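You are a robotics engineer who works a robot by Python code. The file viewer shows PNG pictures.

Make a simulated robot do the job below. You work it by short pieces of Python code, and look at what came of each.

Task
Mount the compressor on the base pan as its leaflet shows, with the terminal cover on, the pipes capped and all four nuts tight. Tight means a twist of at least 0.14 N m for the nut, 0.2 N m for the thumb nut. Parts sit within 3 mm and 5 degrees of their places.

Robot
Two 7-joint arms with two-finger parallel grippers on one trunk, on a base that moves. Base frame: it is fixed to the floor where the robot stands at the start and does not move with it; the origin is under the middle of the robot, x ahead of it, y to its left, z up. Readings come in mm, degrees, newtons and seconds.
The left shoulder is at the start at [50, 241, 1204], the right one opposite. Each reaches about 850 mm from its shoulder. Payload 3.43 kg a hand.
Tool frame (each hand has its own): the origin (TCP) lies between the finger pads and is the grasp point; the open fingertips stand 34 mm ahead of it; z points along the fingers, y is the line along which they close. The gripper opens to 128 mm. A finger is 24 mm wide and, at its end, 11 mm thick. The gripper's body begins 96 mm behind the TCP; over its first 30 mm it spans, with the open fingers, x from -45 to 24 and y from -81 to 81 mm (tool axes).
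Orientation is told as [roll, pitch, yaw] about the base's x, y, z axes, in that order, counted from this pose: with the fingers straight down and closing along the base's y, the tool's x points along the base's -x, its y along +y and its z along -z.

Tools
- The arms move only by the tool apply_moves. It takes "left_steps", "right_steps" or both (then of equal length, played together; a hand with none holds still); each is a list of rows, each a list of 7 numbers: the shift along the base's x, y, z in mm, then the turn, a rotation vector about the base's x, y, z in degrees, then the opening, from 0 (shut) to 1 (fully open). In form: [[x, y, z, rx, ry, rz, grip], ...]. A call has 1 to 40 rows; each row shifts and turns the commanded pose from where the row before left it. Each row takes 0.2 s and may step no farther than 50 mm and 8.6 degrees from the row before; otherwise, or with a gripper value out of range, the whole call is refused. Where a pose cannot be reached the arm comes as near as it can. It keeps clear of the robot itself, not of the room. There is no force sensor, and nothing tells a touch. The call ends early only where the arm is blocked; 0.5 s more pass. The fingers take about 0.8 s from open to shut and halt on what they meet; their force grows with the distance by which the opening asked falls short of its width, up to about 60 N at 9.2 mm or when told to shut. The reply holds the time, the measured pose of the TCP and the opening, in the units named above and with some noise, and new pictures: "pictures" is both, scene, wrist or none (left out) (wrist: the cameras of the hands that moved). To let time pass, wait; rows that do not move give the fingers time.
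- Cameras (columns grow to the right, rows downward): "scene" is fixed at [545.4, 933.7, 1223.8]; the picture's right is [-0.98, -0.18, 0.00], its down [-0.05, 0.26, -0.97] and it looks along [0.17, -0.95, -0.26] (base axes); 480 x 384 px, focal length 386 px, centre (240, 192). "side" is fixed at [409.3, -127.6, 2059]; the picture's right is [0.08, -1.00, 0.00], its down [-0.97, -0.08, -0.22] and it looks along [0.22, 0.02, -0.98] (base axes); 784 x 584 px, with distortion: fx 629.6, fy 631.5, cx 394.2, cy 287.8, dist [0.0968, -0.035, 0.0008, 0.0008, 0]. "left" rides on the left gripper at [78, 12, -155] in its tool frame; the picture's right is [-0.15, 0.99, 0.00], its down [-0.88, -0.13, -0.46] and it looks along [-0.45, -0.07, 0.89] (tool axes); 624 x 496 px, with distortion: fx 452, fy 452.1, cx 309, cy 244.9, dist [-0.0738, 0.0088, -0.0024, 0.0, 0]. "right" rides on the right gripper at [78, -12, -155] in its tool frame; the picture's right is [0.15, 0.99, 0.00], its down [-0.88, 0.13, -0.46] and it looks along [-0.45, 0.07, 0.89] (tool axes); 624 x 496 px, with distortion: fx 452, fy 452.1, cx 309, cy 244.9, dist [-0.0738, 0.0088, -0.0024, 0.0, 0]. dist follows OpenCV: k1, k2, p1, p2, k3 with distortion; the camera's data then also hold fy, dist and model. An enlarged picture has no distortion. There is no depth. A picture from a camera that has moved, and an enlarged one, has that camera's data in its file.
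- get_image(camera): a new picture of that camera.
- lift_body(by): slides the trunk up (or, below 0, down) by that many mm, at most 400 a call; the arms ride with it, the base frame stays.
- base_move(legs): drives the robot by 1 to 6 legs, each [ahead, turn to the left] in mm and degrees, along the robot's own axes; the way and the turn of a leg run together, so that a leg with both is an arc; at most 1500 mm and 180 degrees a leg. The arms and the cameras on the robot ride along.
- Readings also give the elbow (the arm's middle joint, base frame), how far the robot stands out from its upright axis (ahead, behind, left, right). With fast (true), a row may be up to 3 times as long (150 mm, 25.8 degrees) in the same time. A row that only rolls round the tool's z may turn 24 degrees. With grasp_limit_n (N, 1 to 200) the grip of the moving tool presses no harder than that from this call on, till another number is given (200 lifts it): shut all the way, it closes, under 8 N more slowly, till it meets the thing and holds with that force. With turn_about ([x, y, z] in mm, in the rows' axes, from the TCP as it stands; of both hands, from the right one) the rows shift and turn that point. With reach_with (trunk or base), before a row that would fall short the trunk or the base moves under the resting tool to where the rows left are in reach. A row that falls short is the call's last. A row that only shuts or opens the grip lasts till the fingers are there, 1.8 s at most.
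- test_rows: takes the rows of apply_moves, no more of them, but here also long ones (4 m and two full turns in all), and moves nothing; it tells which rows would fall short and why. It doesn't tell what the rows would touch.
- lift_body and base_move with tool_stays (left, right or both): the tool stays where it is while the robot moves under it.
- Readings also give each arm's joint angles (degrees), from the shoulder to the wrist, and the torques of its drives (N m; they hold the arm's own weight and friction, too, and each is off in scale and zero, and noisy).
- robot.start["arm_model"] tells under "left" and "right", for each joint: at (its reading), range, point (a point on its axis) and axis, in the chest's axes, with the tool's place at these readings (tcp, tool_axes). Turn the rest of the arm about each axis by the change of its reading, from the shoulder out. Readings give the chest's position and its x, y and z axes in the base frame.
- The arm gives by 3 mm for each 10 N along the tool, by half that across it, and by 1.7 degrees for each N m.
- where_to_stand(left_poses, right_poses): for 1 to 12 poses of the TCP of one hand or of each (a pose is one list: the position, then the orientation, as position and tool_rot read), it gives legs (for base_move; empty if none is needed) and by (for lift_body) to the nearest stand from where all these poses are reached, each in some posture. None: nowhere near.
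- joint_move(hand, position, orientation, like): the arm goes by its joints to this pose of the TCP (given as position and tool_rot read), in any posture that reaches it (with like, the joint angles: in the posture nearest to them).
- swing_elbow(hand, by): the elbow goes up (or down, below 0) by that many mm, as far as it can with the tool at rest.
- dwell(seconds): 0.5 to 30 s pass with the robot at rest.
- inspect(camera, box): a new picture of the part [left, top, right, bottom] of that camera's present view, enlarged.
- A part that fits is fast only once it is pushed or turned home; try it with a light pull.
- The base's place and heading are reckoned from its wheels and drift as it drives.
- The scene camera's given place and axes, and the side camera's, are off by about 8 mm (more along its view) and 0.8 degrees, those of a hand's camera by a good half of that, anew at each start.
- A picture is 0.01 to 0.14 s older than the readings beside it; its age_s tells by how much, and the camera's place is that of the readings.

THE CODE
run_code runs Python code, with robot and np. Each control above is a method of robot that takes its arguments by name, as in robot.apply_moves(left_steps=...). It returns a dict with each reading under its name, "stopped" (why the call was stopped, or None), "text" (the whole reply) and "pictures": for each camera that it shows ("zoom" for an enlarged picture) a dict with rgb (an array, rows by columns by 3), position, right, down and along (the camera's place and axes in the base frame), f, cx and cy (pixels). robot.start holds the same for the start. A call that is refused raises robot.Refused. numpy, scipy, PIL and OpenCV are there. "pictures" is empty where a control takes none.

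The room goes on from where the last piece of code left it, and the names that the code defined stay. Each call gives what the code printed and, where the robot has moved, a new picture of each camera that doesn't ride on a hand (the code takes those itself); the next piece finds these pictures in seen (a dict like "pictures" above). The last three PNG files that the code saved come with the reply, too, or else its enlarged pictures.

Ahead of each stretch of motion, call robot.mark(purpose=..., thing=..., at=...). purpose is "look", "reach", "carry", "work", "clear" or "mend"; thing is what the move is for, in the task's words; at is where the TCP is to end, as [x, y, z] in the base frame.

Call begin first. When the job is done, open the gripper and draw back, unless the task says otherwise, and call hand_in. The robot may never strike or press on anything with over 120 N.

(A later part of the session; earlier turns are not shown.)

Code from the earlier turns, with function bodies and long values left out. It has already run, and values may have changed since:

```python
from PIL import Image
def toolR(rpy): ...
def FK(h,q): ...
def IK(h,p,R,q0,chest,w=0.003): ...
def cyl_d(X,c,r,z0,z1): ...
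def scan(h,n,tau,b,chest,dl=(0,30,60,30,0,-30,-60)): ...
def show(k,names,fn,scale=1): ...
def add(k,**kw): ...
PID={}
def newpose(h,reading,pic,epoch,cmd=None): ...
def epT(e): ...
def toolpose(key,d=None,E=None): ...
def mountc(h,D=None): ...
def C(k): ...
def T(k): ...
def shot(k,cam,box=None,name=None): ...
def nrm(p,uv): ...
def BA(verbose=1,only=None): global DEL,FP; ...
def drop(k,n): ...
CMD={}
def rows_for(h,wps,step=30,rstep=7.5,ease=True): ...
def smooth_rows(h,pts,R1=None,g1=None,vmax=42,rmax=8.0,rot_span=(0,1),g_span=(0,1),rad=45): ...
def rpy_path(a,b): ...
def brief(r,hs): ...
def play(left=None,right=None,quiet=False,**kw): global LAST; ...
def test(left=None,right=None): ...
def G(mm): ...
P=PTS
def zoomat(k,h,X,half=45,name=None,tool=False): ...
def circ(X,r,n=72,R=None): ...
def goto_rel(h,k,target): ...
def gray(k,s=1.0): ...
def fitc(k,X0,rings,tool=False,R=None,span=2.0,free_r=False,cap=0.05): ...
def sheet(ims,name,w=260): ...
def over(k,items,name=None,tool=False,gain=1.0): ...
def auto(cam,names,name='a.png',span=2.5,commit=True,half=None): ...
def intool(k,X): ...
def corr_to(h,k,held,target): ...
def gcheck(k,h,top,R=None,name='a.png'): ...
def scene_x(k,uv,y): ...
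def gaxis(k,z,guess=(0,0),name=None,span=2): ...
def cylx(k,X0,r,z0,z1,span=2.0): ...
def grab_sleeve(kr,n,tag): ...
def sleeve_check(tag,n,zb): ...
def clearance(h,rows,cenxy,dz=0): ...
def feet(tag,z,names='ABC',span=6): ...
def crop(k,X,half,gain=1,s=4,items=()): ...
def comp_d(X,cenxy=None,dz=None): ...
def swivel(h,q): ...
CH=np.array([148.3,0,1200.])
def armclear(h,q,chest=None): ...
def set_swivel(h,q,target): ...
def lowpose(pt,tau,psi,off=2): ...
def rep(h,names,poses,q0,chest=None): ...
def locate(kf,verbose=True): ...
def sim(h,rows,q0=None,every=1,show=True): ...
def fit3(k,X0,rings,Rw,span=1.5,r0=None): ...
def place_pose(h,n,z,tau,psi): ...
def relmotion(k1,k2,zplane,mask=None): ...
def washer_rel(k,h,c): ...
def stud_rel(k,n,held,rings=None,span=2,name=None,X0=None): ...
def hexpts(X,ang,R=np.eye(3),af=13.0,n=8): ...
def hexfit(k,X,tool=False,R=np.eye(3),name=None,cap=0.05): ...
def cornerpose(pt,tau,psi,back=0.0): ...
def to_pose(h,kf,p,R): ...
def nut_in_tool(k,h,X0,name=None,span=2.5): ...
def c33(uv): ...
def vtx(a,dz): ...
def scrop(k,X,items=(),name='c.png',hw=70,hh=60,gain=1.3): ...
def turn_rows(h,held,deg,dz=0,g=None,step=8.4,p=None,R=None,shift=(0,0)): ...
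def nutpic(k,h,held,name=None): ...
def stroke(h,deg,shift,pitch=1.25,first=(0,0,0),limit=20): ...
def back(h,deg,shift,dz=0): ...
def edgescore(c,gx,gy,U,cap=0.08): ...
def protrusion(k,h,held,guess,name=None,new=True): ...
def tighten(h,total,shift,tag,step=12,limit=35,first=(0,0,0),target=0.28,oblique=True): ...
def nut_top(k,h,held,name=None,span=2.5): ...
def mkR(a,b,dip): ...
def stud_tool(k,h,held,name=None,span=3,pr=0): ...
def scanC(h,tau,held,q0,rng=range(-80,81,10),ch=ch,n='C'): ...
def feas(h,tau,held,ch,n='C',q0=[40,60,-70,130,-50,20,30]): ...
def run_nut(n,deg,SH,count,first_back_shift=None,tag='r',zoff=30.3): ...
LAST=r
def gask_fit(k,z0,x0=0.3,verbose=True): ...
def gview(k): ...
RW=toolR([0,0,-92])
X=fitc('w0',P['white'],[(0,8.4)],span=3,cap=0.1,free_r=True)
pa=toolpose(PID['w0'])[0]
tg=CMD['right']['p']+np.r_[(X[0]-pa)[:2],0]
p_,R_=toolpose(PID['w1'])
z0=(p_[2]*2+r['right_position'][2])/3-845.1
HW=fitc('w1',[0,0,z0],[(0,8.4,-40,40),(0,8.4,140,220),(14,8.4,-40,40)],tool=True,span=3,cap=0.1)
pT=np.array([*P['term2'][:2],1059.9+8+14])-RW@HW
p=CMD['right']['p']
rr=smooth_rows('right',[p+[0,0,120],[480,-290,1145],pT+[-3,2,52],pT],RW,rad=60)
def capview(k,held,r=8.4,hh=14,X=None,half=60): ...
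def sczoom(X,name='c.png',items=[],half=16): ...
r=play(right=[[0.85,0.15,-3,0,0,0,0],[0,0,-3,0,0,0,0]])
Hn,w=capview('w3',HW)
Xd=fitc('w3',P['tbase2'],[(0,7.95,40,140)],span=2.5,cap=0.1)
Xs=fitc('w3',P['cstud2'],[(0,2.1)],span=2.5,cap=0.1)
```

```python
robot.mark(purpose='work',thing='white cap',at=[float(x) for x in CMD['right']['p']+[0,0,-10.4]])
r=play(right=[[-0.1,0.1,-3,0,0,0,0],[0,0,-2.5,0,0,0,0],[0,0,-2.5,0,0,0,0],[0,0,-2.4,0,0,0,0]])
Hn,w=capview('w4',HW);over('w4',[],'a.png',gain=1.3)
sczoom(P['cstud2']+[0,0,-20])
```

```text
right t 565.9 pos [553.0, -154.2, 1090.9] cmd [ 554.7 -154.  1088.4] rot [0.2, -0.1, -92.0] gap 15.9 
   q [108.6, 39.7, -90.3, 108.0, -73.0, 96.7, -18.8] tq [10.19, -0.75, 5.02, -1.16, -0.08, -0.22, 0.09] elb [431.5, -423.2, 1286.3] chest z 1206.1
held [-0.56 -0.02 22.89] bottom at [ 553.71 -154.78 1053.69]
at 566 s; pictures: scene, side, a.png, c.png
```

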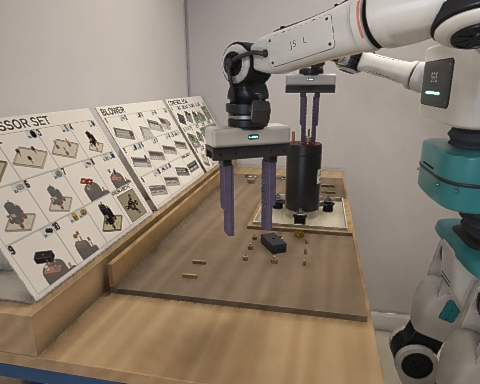

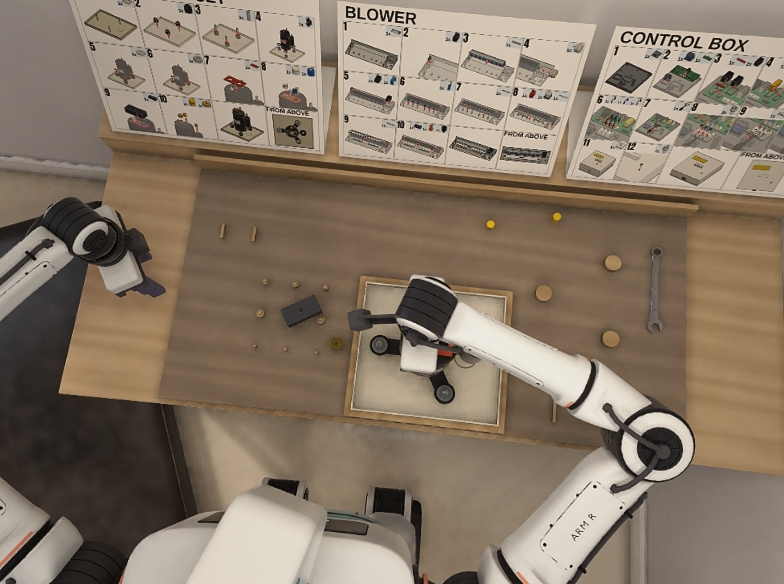

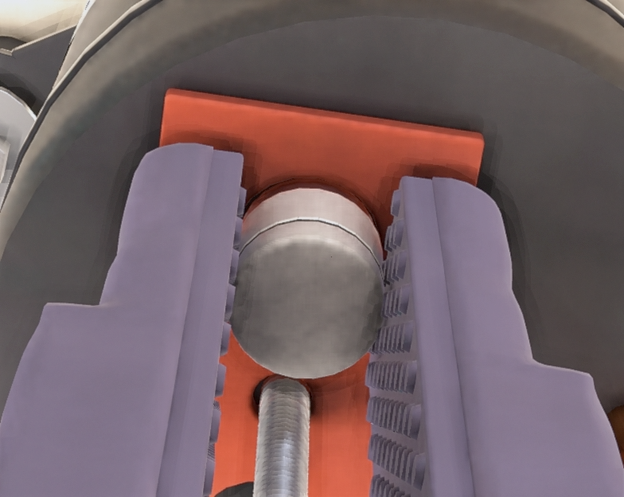

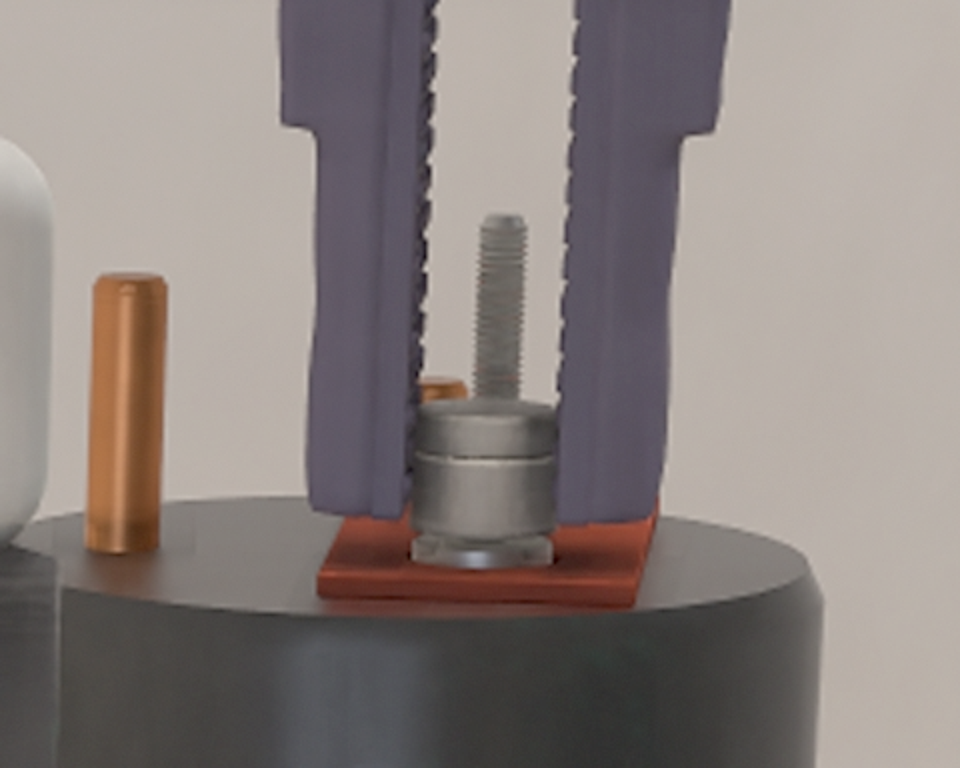

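```python
r=play(right=[[0,0,-1.5,0,0,0,0],[0,0,-1.7,0,0,0,0]])
Hn,w=capview('w5',HW)
sczoom(P['cstud2']+[0,0,-20])
```

```text
right t 566.6 pos [553.9, -153.9, 1088.6] cmd [ 554.7 -154.  1085.2] rot [0.3, -0.2, -92.0] gap 15.9 
   q [108.4, 39.7, -90.3, 108.0, -73.1, 96.6, -18.8] tq [9.19, -1.57, 4.17, -1.42, 0.01, -0.44, -0.04] elb [429.8, -423.4, 1285.4] chest z 1207.0
held [-0.56 -0.02 22.89] bottom at [ 554.44 -154.53 1052.21]
at 567 s; pictures: scene, side, c.png
```

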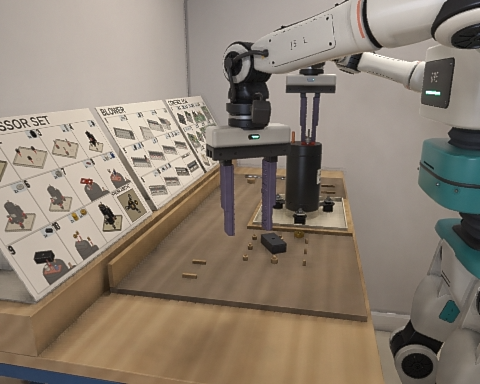

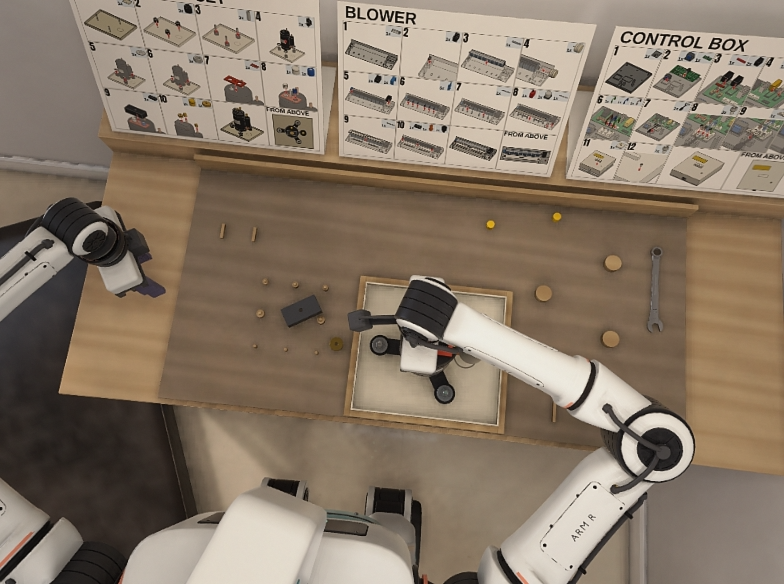

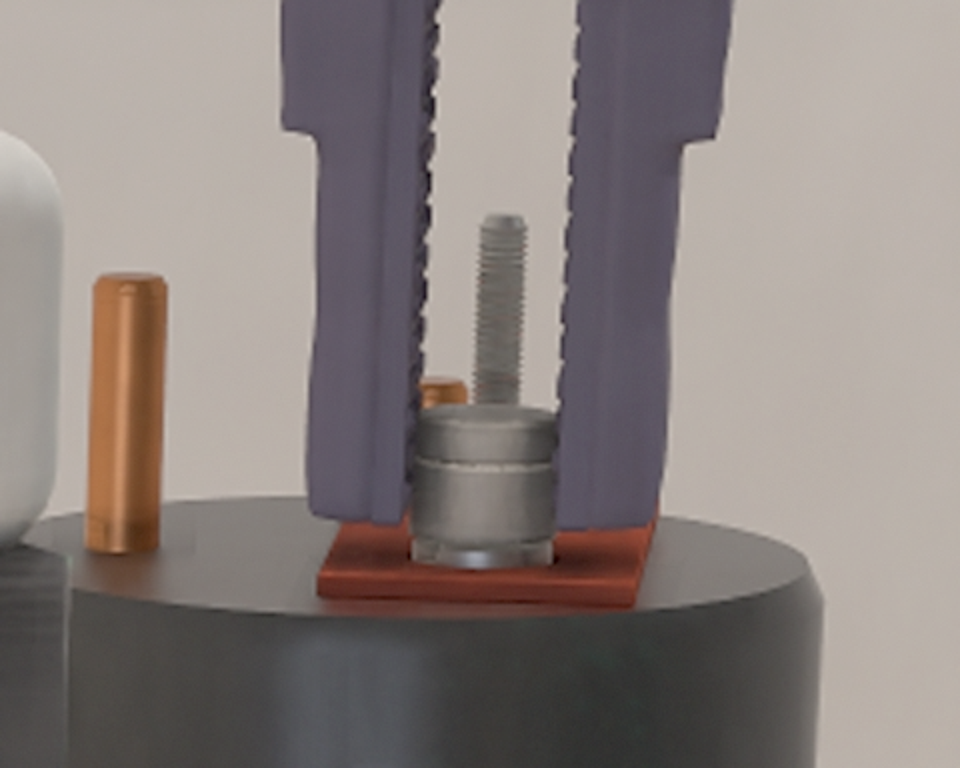

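```python
r=play(right=[[0,0,-1.8,0,0,0,0],[0,0,-1.8,0,0,0,0]])
Hn,w=capview('w5',HW)
sczoom(P['cstud2']+[0,0,-20])
```

```text
right t 567.2 pos [553.9, -153.9, 1088.5] cmd [ 554.7 -154.  1081.6] rot [0.3, -0.3, -92.0] gap 15.9 
   q [108.4, 39.8, -90.3, 108.1, -73.3, 96.6, -18.7] tq [6.52, -1.51, 2.23, -0.16, -0.16, -0.6, 0.0] elb [429.4, -424.5, 1283.0] chest z 1207.1
held [-0.59  0.   22.89] bottom at [ 554.23 -154.5  1051.59]
at 567 s; pictures: scene, side, c.png
```

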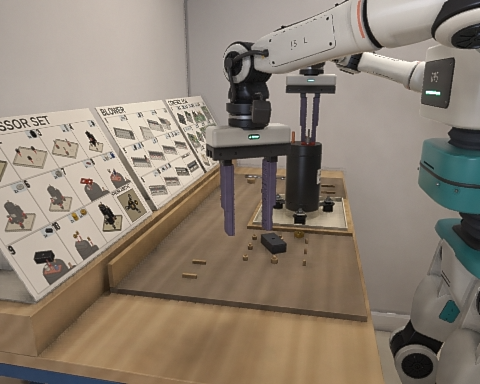

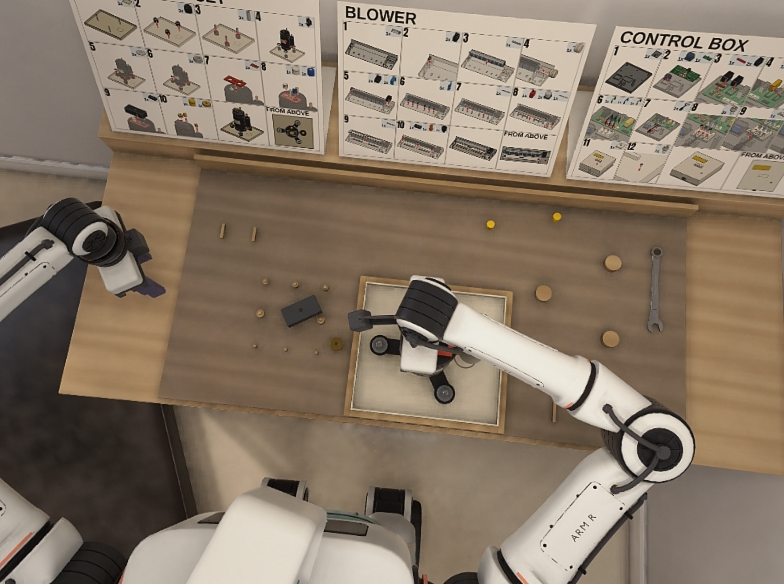

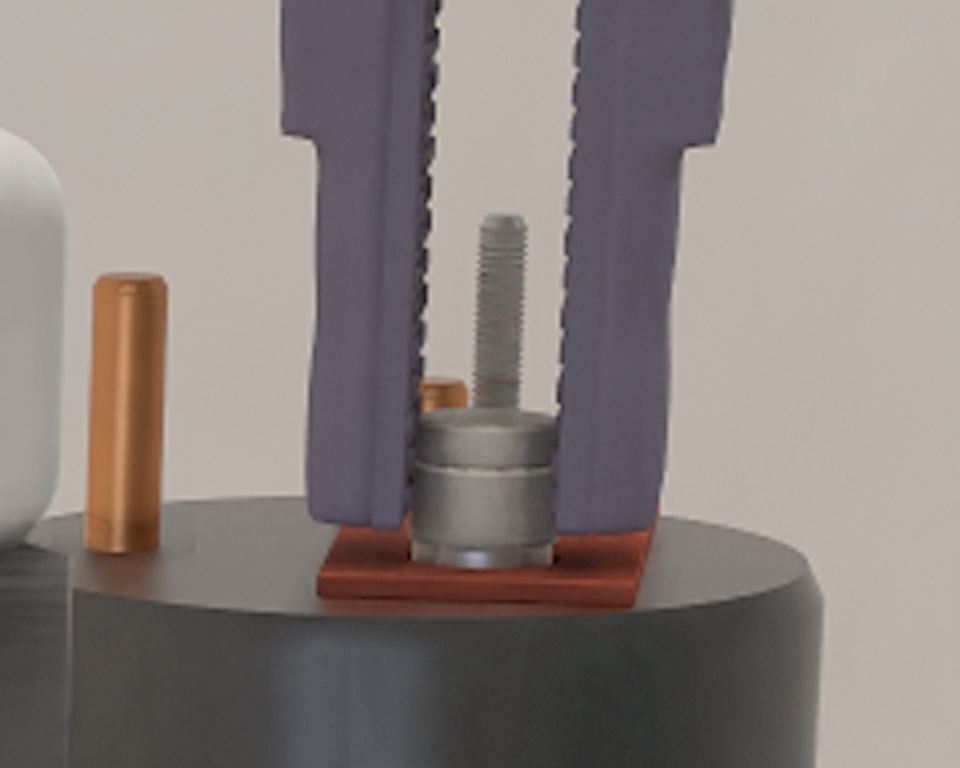

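```python
def strip(X,half=16):
    zoomat('tc2','scene',X,half);return over('tc2',[],gain=1.5)
Xc=P['cstud2']+[0,0,-20];i0=strip(Xc)
r=play(right=[[0,0,-2.5,0,0,0,0]]);i1=strip(Xc)
r=play(right=[[0,0,4.5,0,0,0,0],[0,0,4.5,0,0,0,0]]);i2=strip(Xc)
r=play(right=[[0,0,1.6,0,0,0,0]]);i3=strip(Xc)
Image.fromarray(np.hstack([i[170:310,180:300] for i in(i0,i1,i2,i3)])).resize((1440,420),Image.BICUBIC).save('c.png')
```

```text
right t 567.7 pos [552.1, -154.6, 1088.1] cmd [ 554.7 -154.  1079.1] rot [0.5, -0.3, -92.1] gap 16.3 
   q [108.3, 39.8, -90.3, 108.2, -73.5, 96.5, -18.6] tq [5.19, -2.91, 0.89, -0.16, 0.1, -0.9, -0.01] elb [429.4, -424.5, 1283.0] chest z 1205.7
right t 568.4 pos [552.3, -154.6, 1087.9] cmd [ 554.7 -154.  1088.1] rot [0.1, -0.2, -92.0] gap 15.7 
   q [108.3, 39.8, -90.2, 108.1, -73.2, 96.7, -18.7] tq [12.53, -1.21, 6.5, -1.81, -0.02, 0.07, -0.04] elb [429.4, -424.5, 1283.0] chest z 1205.0
right t 568.7 pos [552.3, -154.6, 1087.9] cmd [ 554.7 -154.  1089.7] rot [0.1, -0.2, -92.0] gap 15.7 
   q [108.3, 39.8, -90.2, 108.2, -73.2, 96.6, -18.7] tq [13.54, -1.11, 7.07, -2.34, 0.14, 0.22, -0.08] elb [429.4, -424.5, 1283.0] chest z 1205.2
at 569 s; pictures: scene, side, c.png
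```

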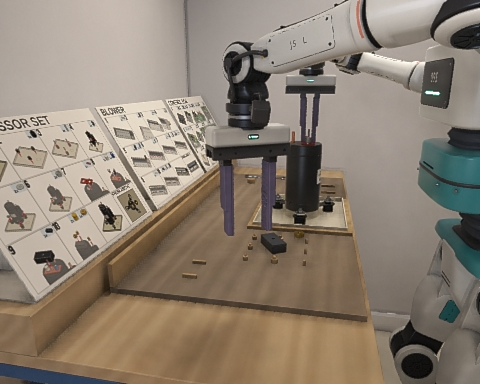

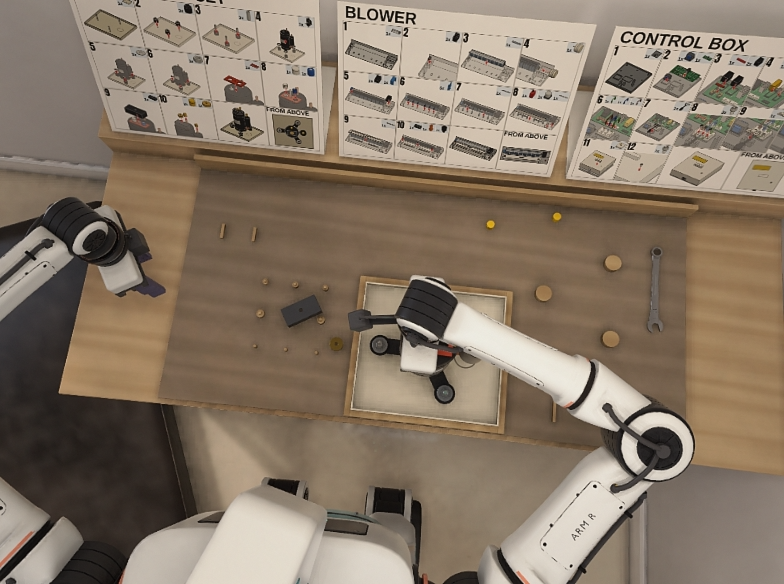

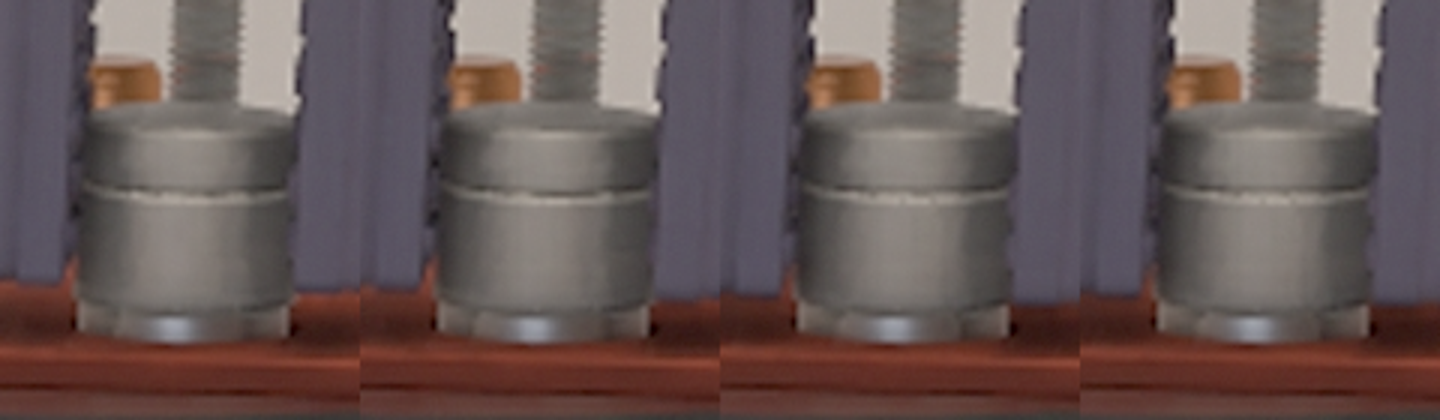

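```python
Xh=fitc('g10',np.array([552.9,-195.1,1050.7]),[(0,8.55)],span=2,cap=0.1);print('hole',Xh,'stud in that picture',[553.53,-174.97])
P['bhole']=Xh+[-0.13,-0.13,0]
robot.mark(purpose='clear',thing='white cap',at=[float(x) for x in CMD['right']['p']+[0,0,55]])
play(right=[[0,0,-1.4,0,0,0,G(26)]],quiet=True)
pBl=np.array([*P['blue'][:2],870.2]);p=CMD['right']['p']
rr=smooth_rows('right',[p+[0,0,68],[525,-330,1145],[519,-470,1020],pBl+[0,0,32]],RW,g1=G(28),rad=60)
q,o=sim('right',rr);test(right=rr)
robot.mark(purpose='reach',thing='blue cap',at=[float(x) for x in pBl])
r=play(right=rr)
zoomat('b0','right',P['blue'],48)
X=fitc('b0',P['blue'],[(0,8.0)],span=3,cap=0.1,free_r=True);print(X,toolpose(PID['b0'])[0])
over('b0',[circ(X[0],8+X[1]),circ(X[0]-[0,0,16],8)],'a.png');
sczoom(Xc)
```

```text
hole [ 552.23 -194.13 1050.7 ] stud in that picture [553.53, -174.97]
ik err max 0.0 
 arm [210 231 249 255 259 267 273 266 254 246 240 231 218 203 190 182] 
 hand [ 12  16  29  40  59  58  70  85 102 129 153 147 134 119 110 107] 
 end q [  92.   86. -105.  103.  -93.   78.  -71.] swivel 8
right_steps every row is in reach
right t 573.2 pos [517.4, -481.5, 901.4] cmd [ 518.7 -480.9  902.2] rot [0.3, -0.1, -91.8] gap 27.8 
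   q [86.6, 86.3, -99.0, 103.4, -93.3, 77.8, -70.6] tq [7.28, 0.82, 6.55, 0.24, -0.04, -0.09, -0.06] elb [231.3, -552.6, 1202.0] chest z 1205.5
(array([ 519.47, -480.04,  847.43]), np.float64(-0.10625000000000004), np.float64(0.8349650717221595)) [ 518.14 -481.18  901.14]
at 573 s; pictures: scene, side, a.png, c.png
```

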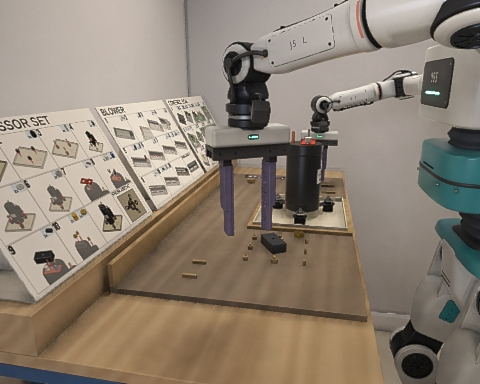

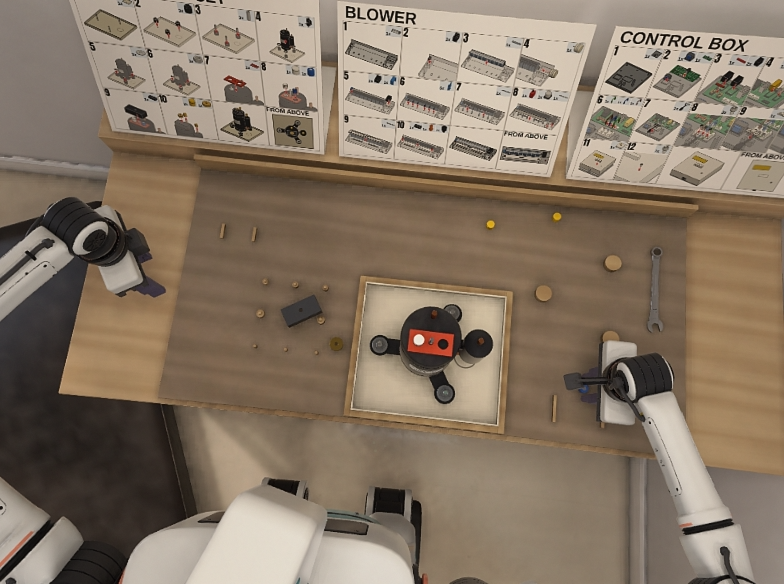

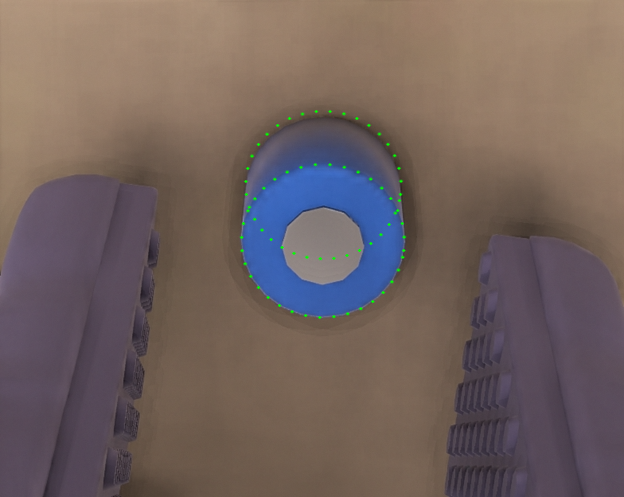

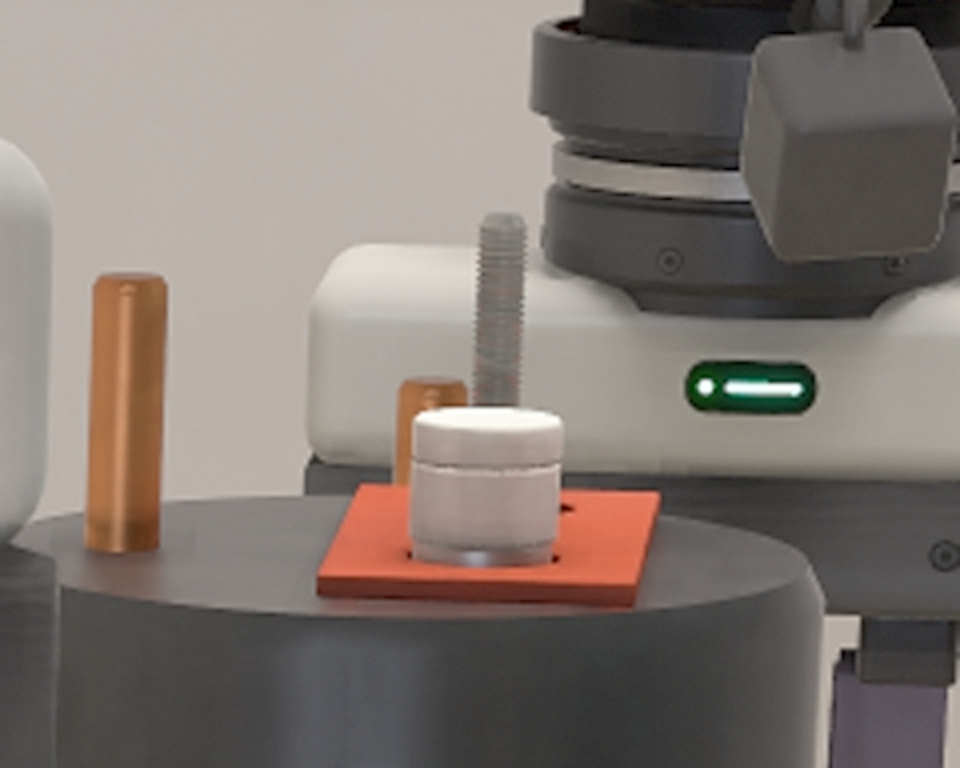

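```python
pa=toolpose(PID['b0'])[0];tg=CMD['right']['p']+np.r_[(X[0]-pa)[:2],0]+[0.8,0.3,0];tg[2]=870.6
r=play(right=rows_for('right',[(tg+[0,0,10],None,G(28),14),(tg,None,G(28),6)]))
r=play(right=[[0]*7],grasp_limit_n=15)
zoomat('b1','right',P['blue'],48);p_,R_=toolpose(PID['b1']);zb=(p_[2]*2+r['right_position'][2])/3-831.2
best=None
for hh in(14,14.5,15,15.5,16):
    Hx,dr,s=fitc('b1',[0,0,zb-hh],[(0,7.9,-40,40),(0,7.9,140,220),(hh,7.9,-40,40)],tool=True,span=3,cap=0.1,free_r=True);print(hh,Hx,dr,s)
    if best is None or s>best[0]: best=(s,hh,Hx,7.9+dr)
_,hB,HB,rB=best
over('b1',[circ(HB,rB),circ(HB+[0,0,hB],rB)],'b.png',tool=True,gain=1.4);
```

```text
right t 574.4 pos [519.5, -479.7, 870.0] cmd [ 520.8 -479.5  870.6] rot [0.3, 0.0, -92.0] gap 27.8 
   q [83.0, 84.5, -100.8, 101.8, -94.6, 72.6, -70.0] tq [6.98, 0.41, 6.46, -0.2, -0.01, -0.11, -0.01] elb [241.8, -548.2, 1195.2] chest z 1205.5
right t 575.8 pos [519.7, -479.6, 869.9] cmd [ 520.8 -479.5  870.6] rot [0.3, 0.0, -92.0] gap 14.8 
   q [83.0, 84.5, -100.8, 101.8, -94.6, 72.5, -70.0] tq [7.32, 0.99, 6.25, 0.08, 0.03, -0.02, -0.02] elb [241.8, -548.2, 1195.2] chest z 1205.5
14 [-1.71  0.02 24.96] 0.15624999999999997 0.7684562746669147
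14.5 [-1.55  0.09 24.46] 0.031249999999999993 0.7823794966228846
15 [-1.41  0.09 23.96] -0.06250000000000001 0.7598035607156075
15.5 [-1.1   0.05 23.46] 0.0 0.7136800961382392
16 [-0.94  0.   22.96] -0.08750000000000009 0.6896629501765473
at 576 s; pictures: scene, side, b.png
```

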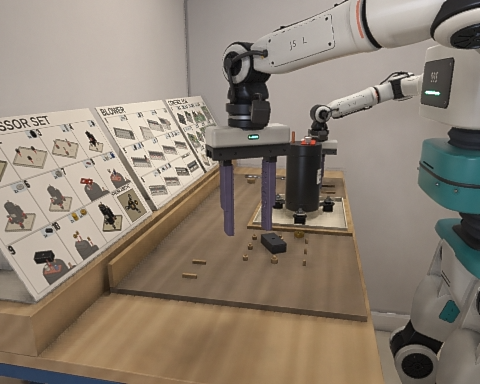

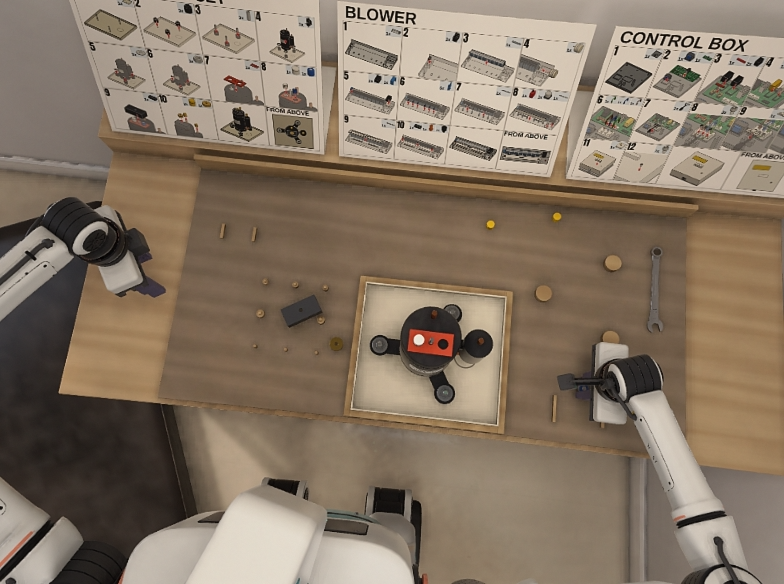

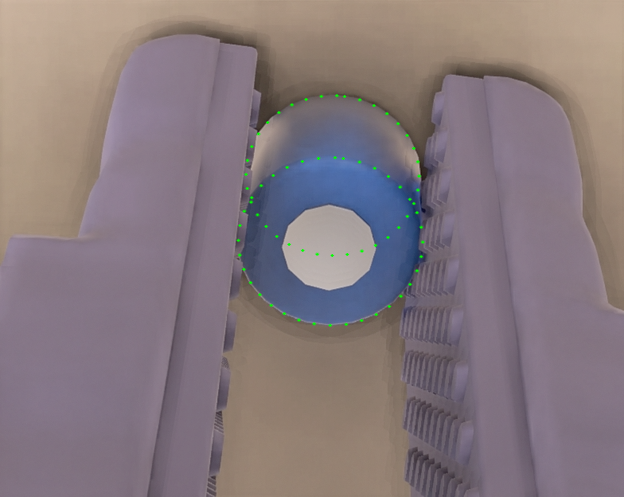

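```python
P['bhole']=np.array([552.6,-195.0,1050.7])
pT=P['bhole']+[0.7,0,11+hB]-RW@HB;p=CMD['right']['p']
rr=smooth_rows('right',[p+[0,5,130],[545,-320,1140],pT+[0,-5,30],pT],RW,rad=70)
q,o=sim('right',rr);test(right=rr)
robot.mark(purpose='carry',thing='blue cap',at=[float(x) for x in pT+[0,0,-14]])
r=play(right=rr)
Hn,w=capview('b2',HB,rB,hB)
Xh=fitc('b2',P['bhole'],[(0,8.55,20,65),(0,8.55,115,160)],span=2.5,cap=0.1);print('hole-held',Xh-w)
Xs=fitc('b2',P['cstud2'],[(0,2.1)],span=2.5,cap=0.1);print('stud-held',Xs-w,'want',P['cstud2']-P['bhole'])
over('b2',[circ(Xh,8.55),circ(w,rB),circ(Xs,2.1)],'a.png',gain=1.3)
sczoom(Xc)
```

```text
ik err max 0.0 
 arm [175 187 203 218 227 232 239 251 261 257 246 235 222 202] 
 hand [103 107 119 134 144 131 102  79  65  47  44  36  11   3] 
 end q [105.  46. -84. 109. -74. 102. -23.] swivel -1
right_steps every row is in reach
right t 579.1 pos [551.7, -193.3, 1100.8] cmd [ 553.3 -193.5 1100.7] rot [0.3, -0.1, -92.0] gap 14.8 
   q [107.5, 46.1, -86.8, 109.2, -73.4, 100.7, -23.1] tq [12.29, -1.18, 6.29, -1.51, 0.13, 0.04, -0.03] elb [412.3, -451.4, 1276.0] chest z 1204.6
held [-1.56  0.06 24.46] bottom at [ 553.26 -195.26 1061.81]
hole-held [ -0.99  -0.23 -11.11]
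stud-held [-0.17 19.26 25.49] want [ 0.8 19.9 36.6]
at 579 s; pictures: scene, side, a.png, c.png
```

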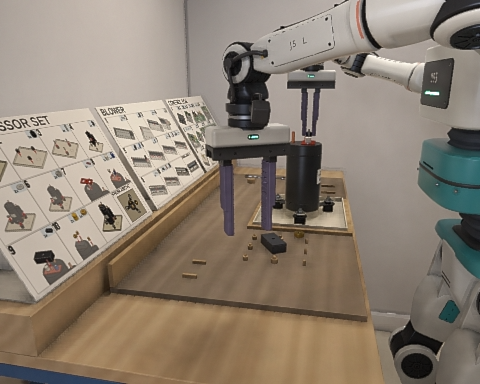

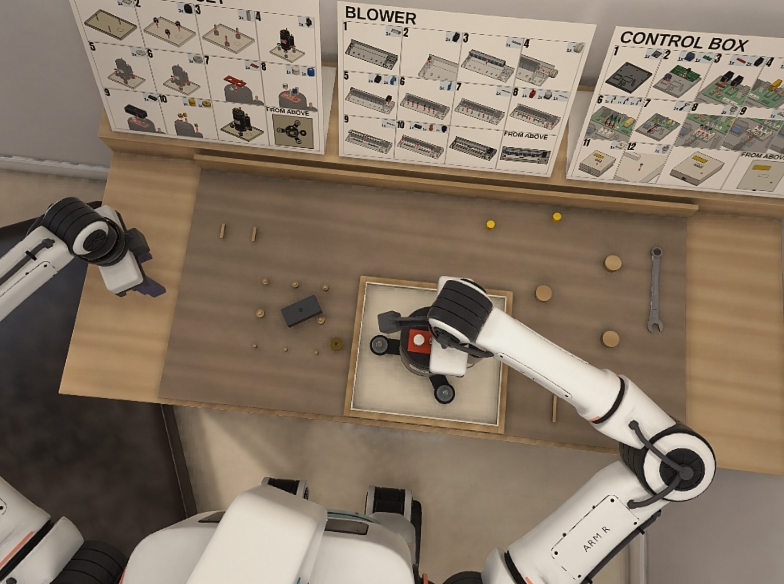

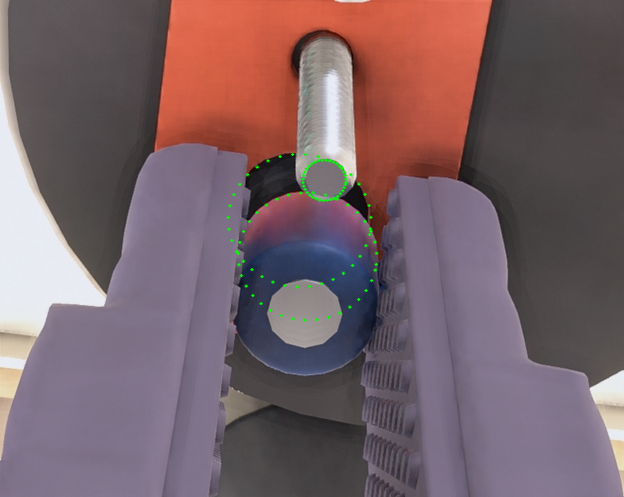

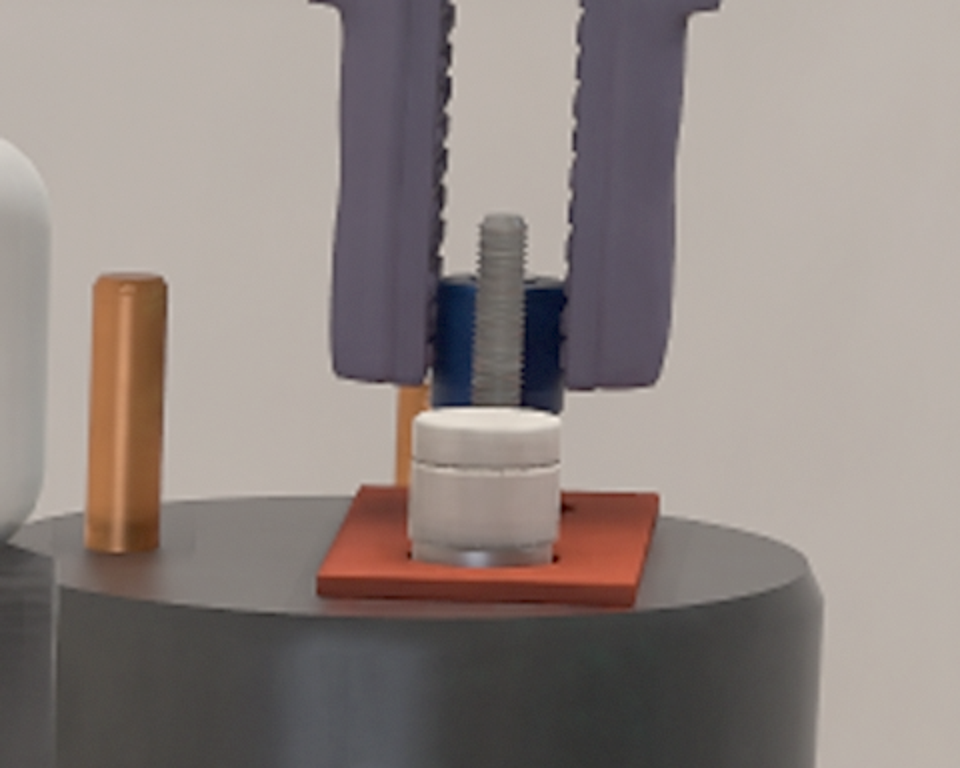

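```python
r=play(right=[[-1.0,-0.4,-5,0,0,0,0],[0,0,-4,0,0,0,0]])
Hn,w=capview('b3',HB,rB,hB)
Xh=fitc('b3',P['bhole'],[(0,8.55,40,70),(0,8.55,110,140)],span=2.5,cap=0.1);print('hole-held',Xh-w)
Xs=fitc('b3',P['cstud2'],[(0,2.1)],span=2.5,cap=0.1);print('stud-held',Xs-w,'want',P['cstud2']-P['bhole'])
over('b3',[circ(Xh,8.55),circ(w,rB),circ(Xs,2.1)],'a.png',gain=1.3)
sczoom(Xc)
```

```text
right t 579.7 pos [551.7, -195.0, 1092.3] cmd [ 552.3 -193.9 1091.7] rot [0.3, 0.0, -92.0] gap 14.8 
   q [106.6, 46.6, -87.2, 110.2, -74.3, 99.8, -22.9] tq [11.88, -1.29, 5.99, -1.69, -0.02, -0.06, -0.07] elb [409.9, -453.3, 1274.0] chest z 1204.6
held [-1.49 -0.2  24.46] bottom at [ 551.74 -196.16 1053.  ]
hole-held [ 0.06  1.24 -2.3 ]
stud-held [ 1.31 20.61 34.3 ] want [ 0.8 19.9 36.6]
at 580 s; pictures: scene, side, a.png, c.png
```

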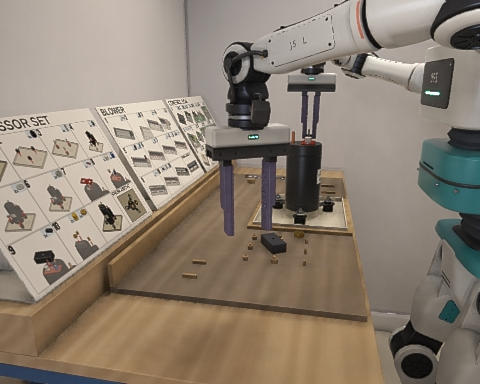

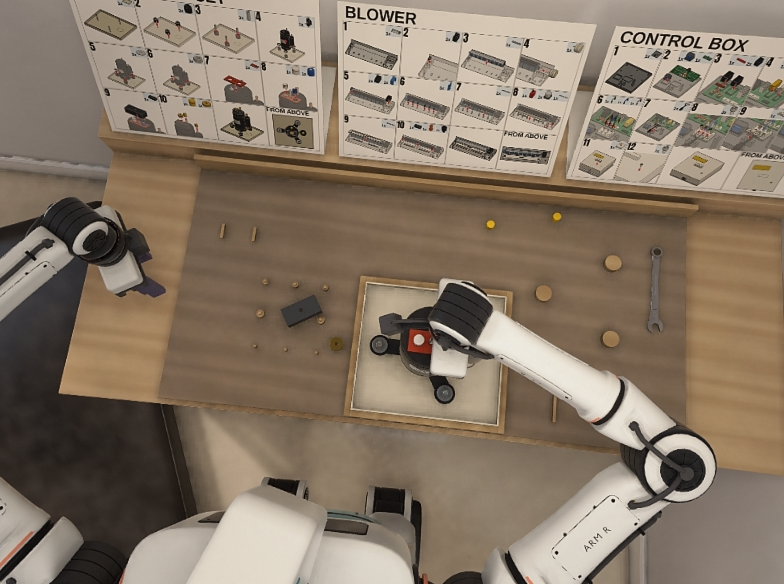

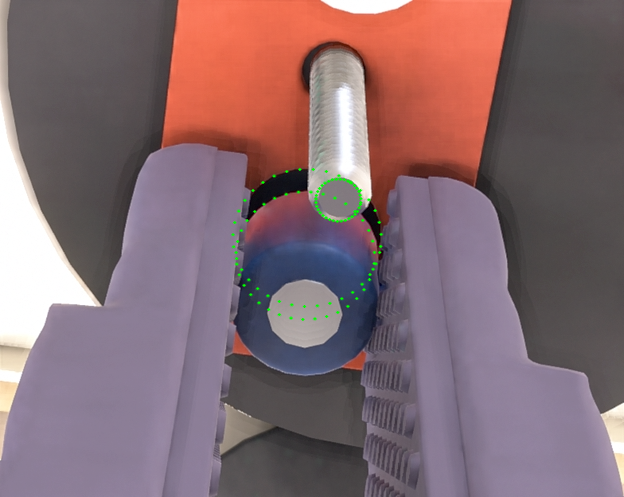

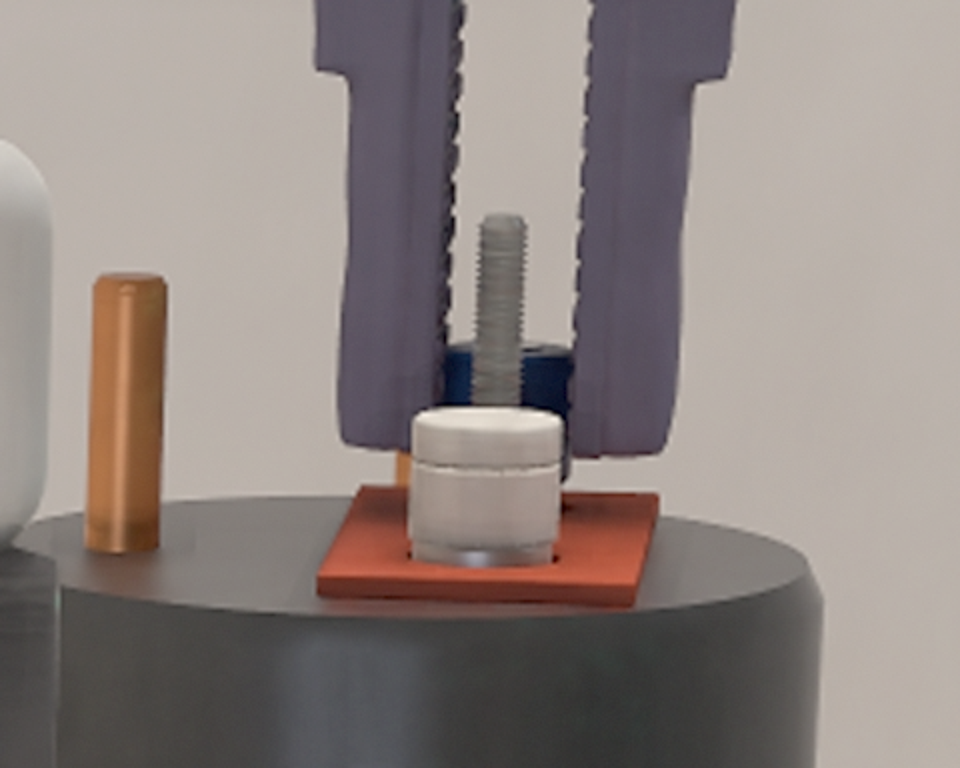

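```python
r=play(right=[[0.3,0.7,-1.8,0,0,0,0]])
Hn,w=capview('b4',HB,rB,hB);over('b4',[],'b.png',gain=1.3)
r=play(right=[[0,0,-2.2,0,0,0,0],[0,0,-2.3,0,0,0,0]])
Hn,w=capview('b5',HB,rB,hB);over('b5',[],'a.png',gain=1.3)
sczoom(Xc)
```

```text
right t 580.3 pos [549.7, -193.6, 1090.2] cmd [ 552.6 -193.2 1089.9] rot [0.3, 0.0, -92.0] gap 14.8 
   q [106.4, 46.6, -87.3, 110.3, -74.5, 99.6, -22.8] tq [11.42, -0.99, 6.17, -1.61, -0.04, -0.1, -0.05] elb [409.9, -453.3, 1274.0] chest z 1204.6
held [-1.44 -0.25 24.46] bottom at [ 551.34 -195.04 1051.57]
right t 580.8 pos [550.8, -193.7, 1086.8] cmd [ 552.6 -193.2 1085.4] rot [0.3, 0.0, -92.0] gap 14.8 
   q [106.0, 46.7, -87.4, 110.6, -74.9, 99.2, -22.8] tq [10.41, -1.09, 5.53, -1.18, -0.07, -0.15, 0.02] elb [411.1, -454.6, 1269.7] chest z 1204.6
held [-1.32 -0.3  24.46] bottom at [ 550.79 -195.19 1047.69]
at 581 s; pictures: scene, side, b.png, a.png, c.png
```

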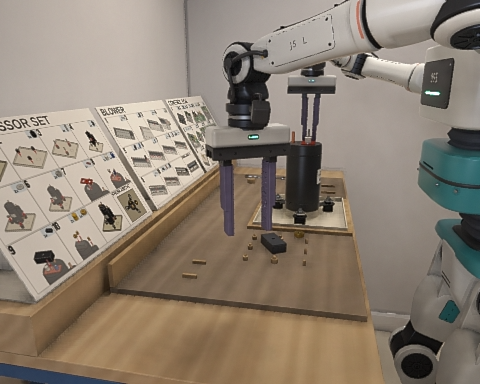

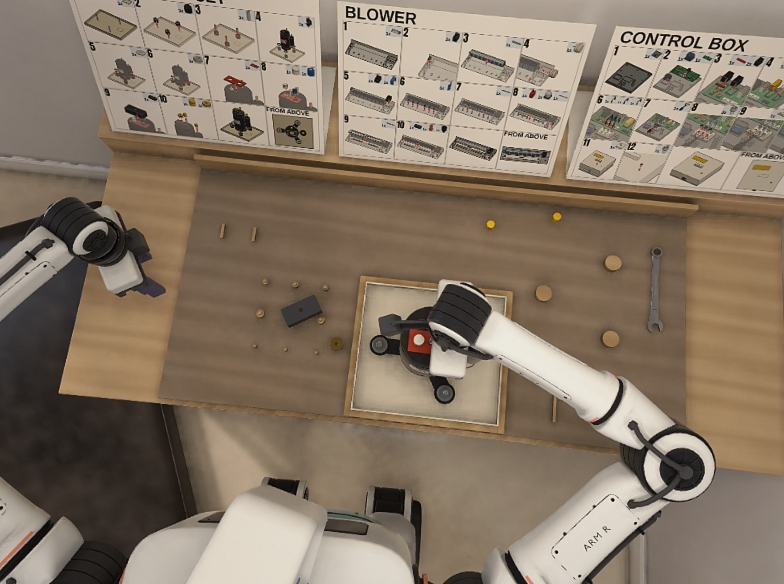

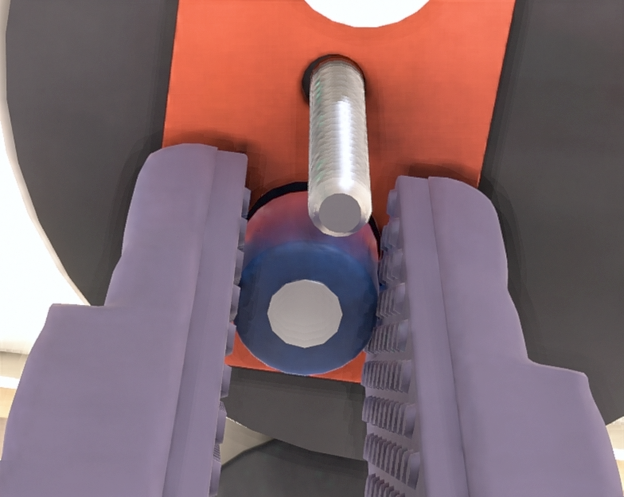

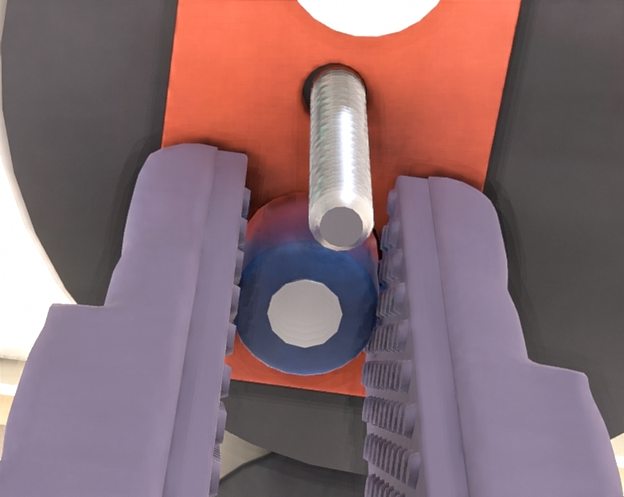

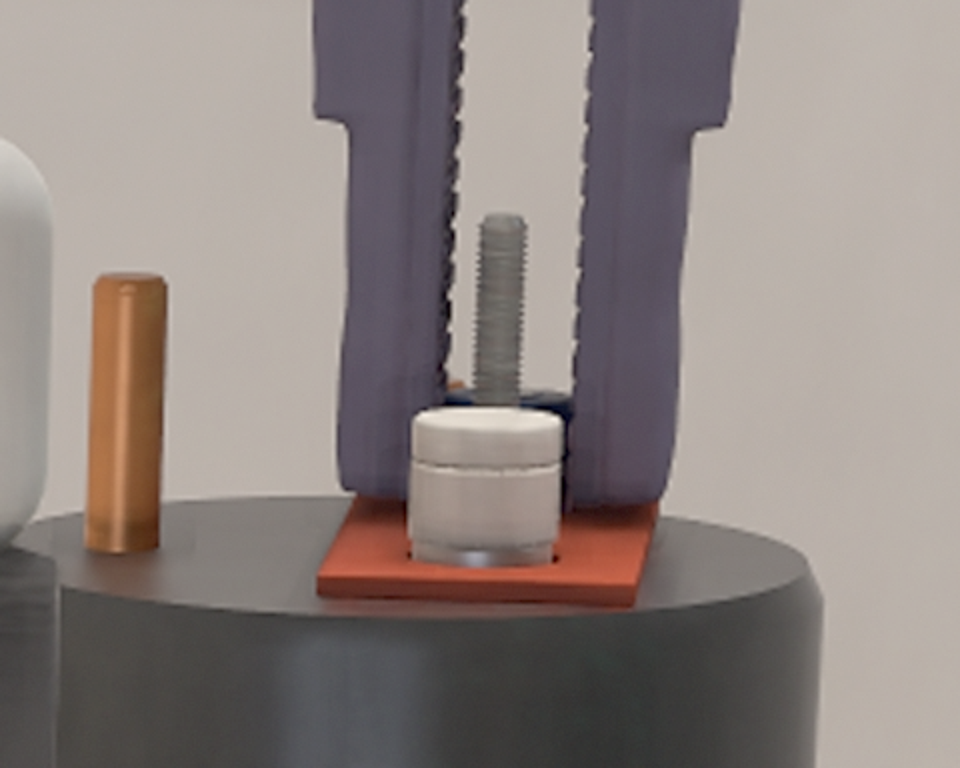

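```python
zoomat('cv','side',P['covH']+[-15,-20,0],49)
over('cv',[np.array([P[f'cov{i}'] for i in(1,2,3,4)]),circ(P['covH'],3.6),circ(P['thumb'],13.5)],'a.png',gain=1.5)
zoomat('cv2','scene',P['covH']+[-25,0,-10],32,'b.png')
ch=np.array([CH[0],CH[1],1205.]);qL=np.array(LAST['left_joint angles'])
for psi in(-92,88):
  for z in(1160,1085):
    q,e=IK('left',np.array([553.4,-175.1,z]),toolR([0,0,psi]),np.array([110,-10,-90,50,90,-90,-20 if psi<0 else 150.]),ch,w=0.003);print(psi,z,q.round(),round(e,1),(FK('left',q)[2]+ch)[3].round())
print(robot.where_to_stand(left_poses=[[553.4,-175.1,1150,0,0,-92],[553.4,-175.1,1090,0,0,-92],[624,72,868,0,0,-60]])['text'])
```

```text
-92 1160 [118. -20. -90.  51. 117. -98. -19.] 12.2 [ 443.  116. 1339.]
-92 1085 [108. -20. -90.  56. 107. -94. -16.] 4.1 [ 463.  116. 1292.]
88 1160 [118. -20. -90.  51. 117. -98. 161.] 12.2 [ 443.  116. 1339.]
88 1085 [108. -20. -90.  56. 107. -94. 164.] 4.0 [ 463.  116. 1292.]
legs: [[0.0, 63.4], [-167.7, 0.0], [0.0, -78.4]]
by: 0.0
at 581 s; pictures: scene, side, a.png, b.png
```

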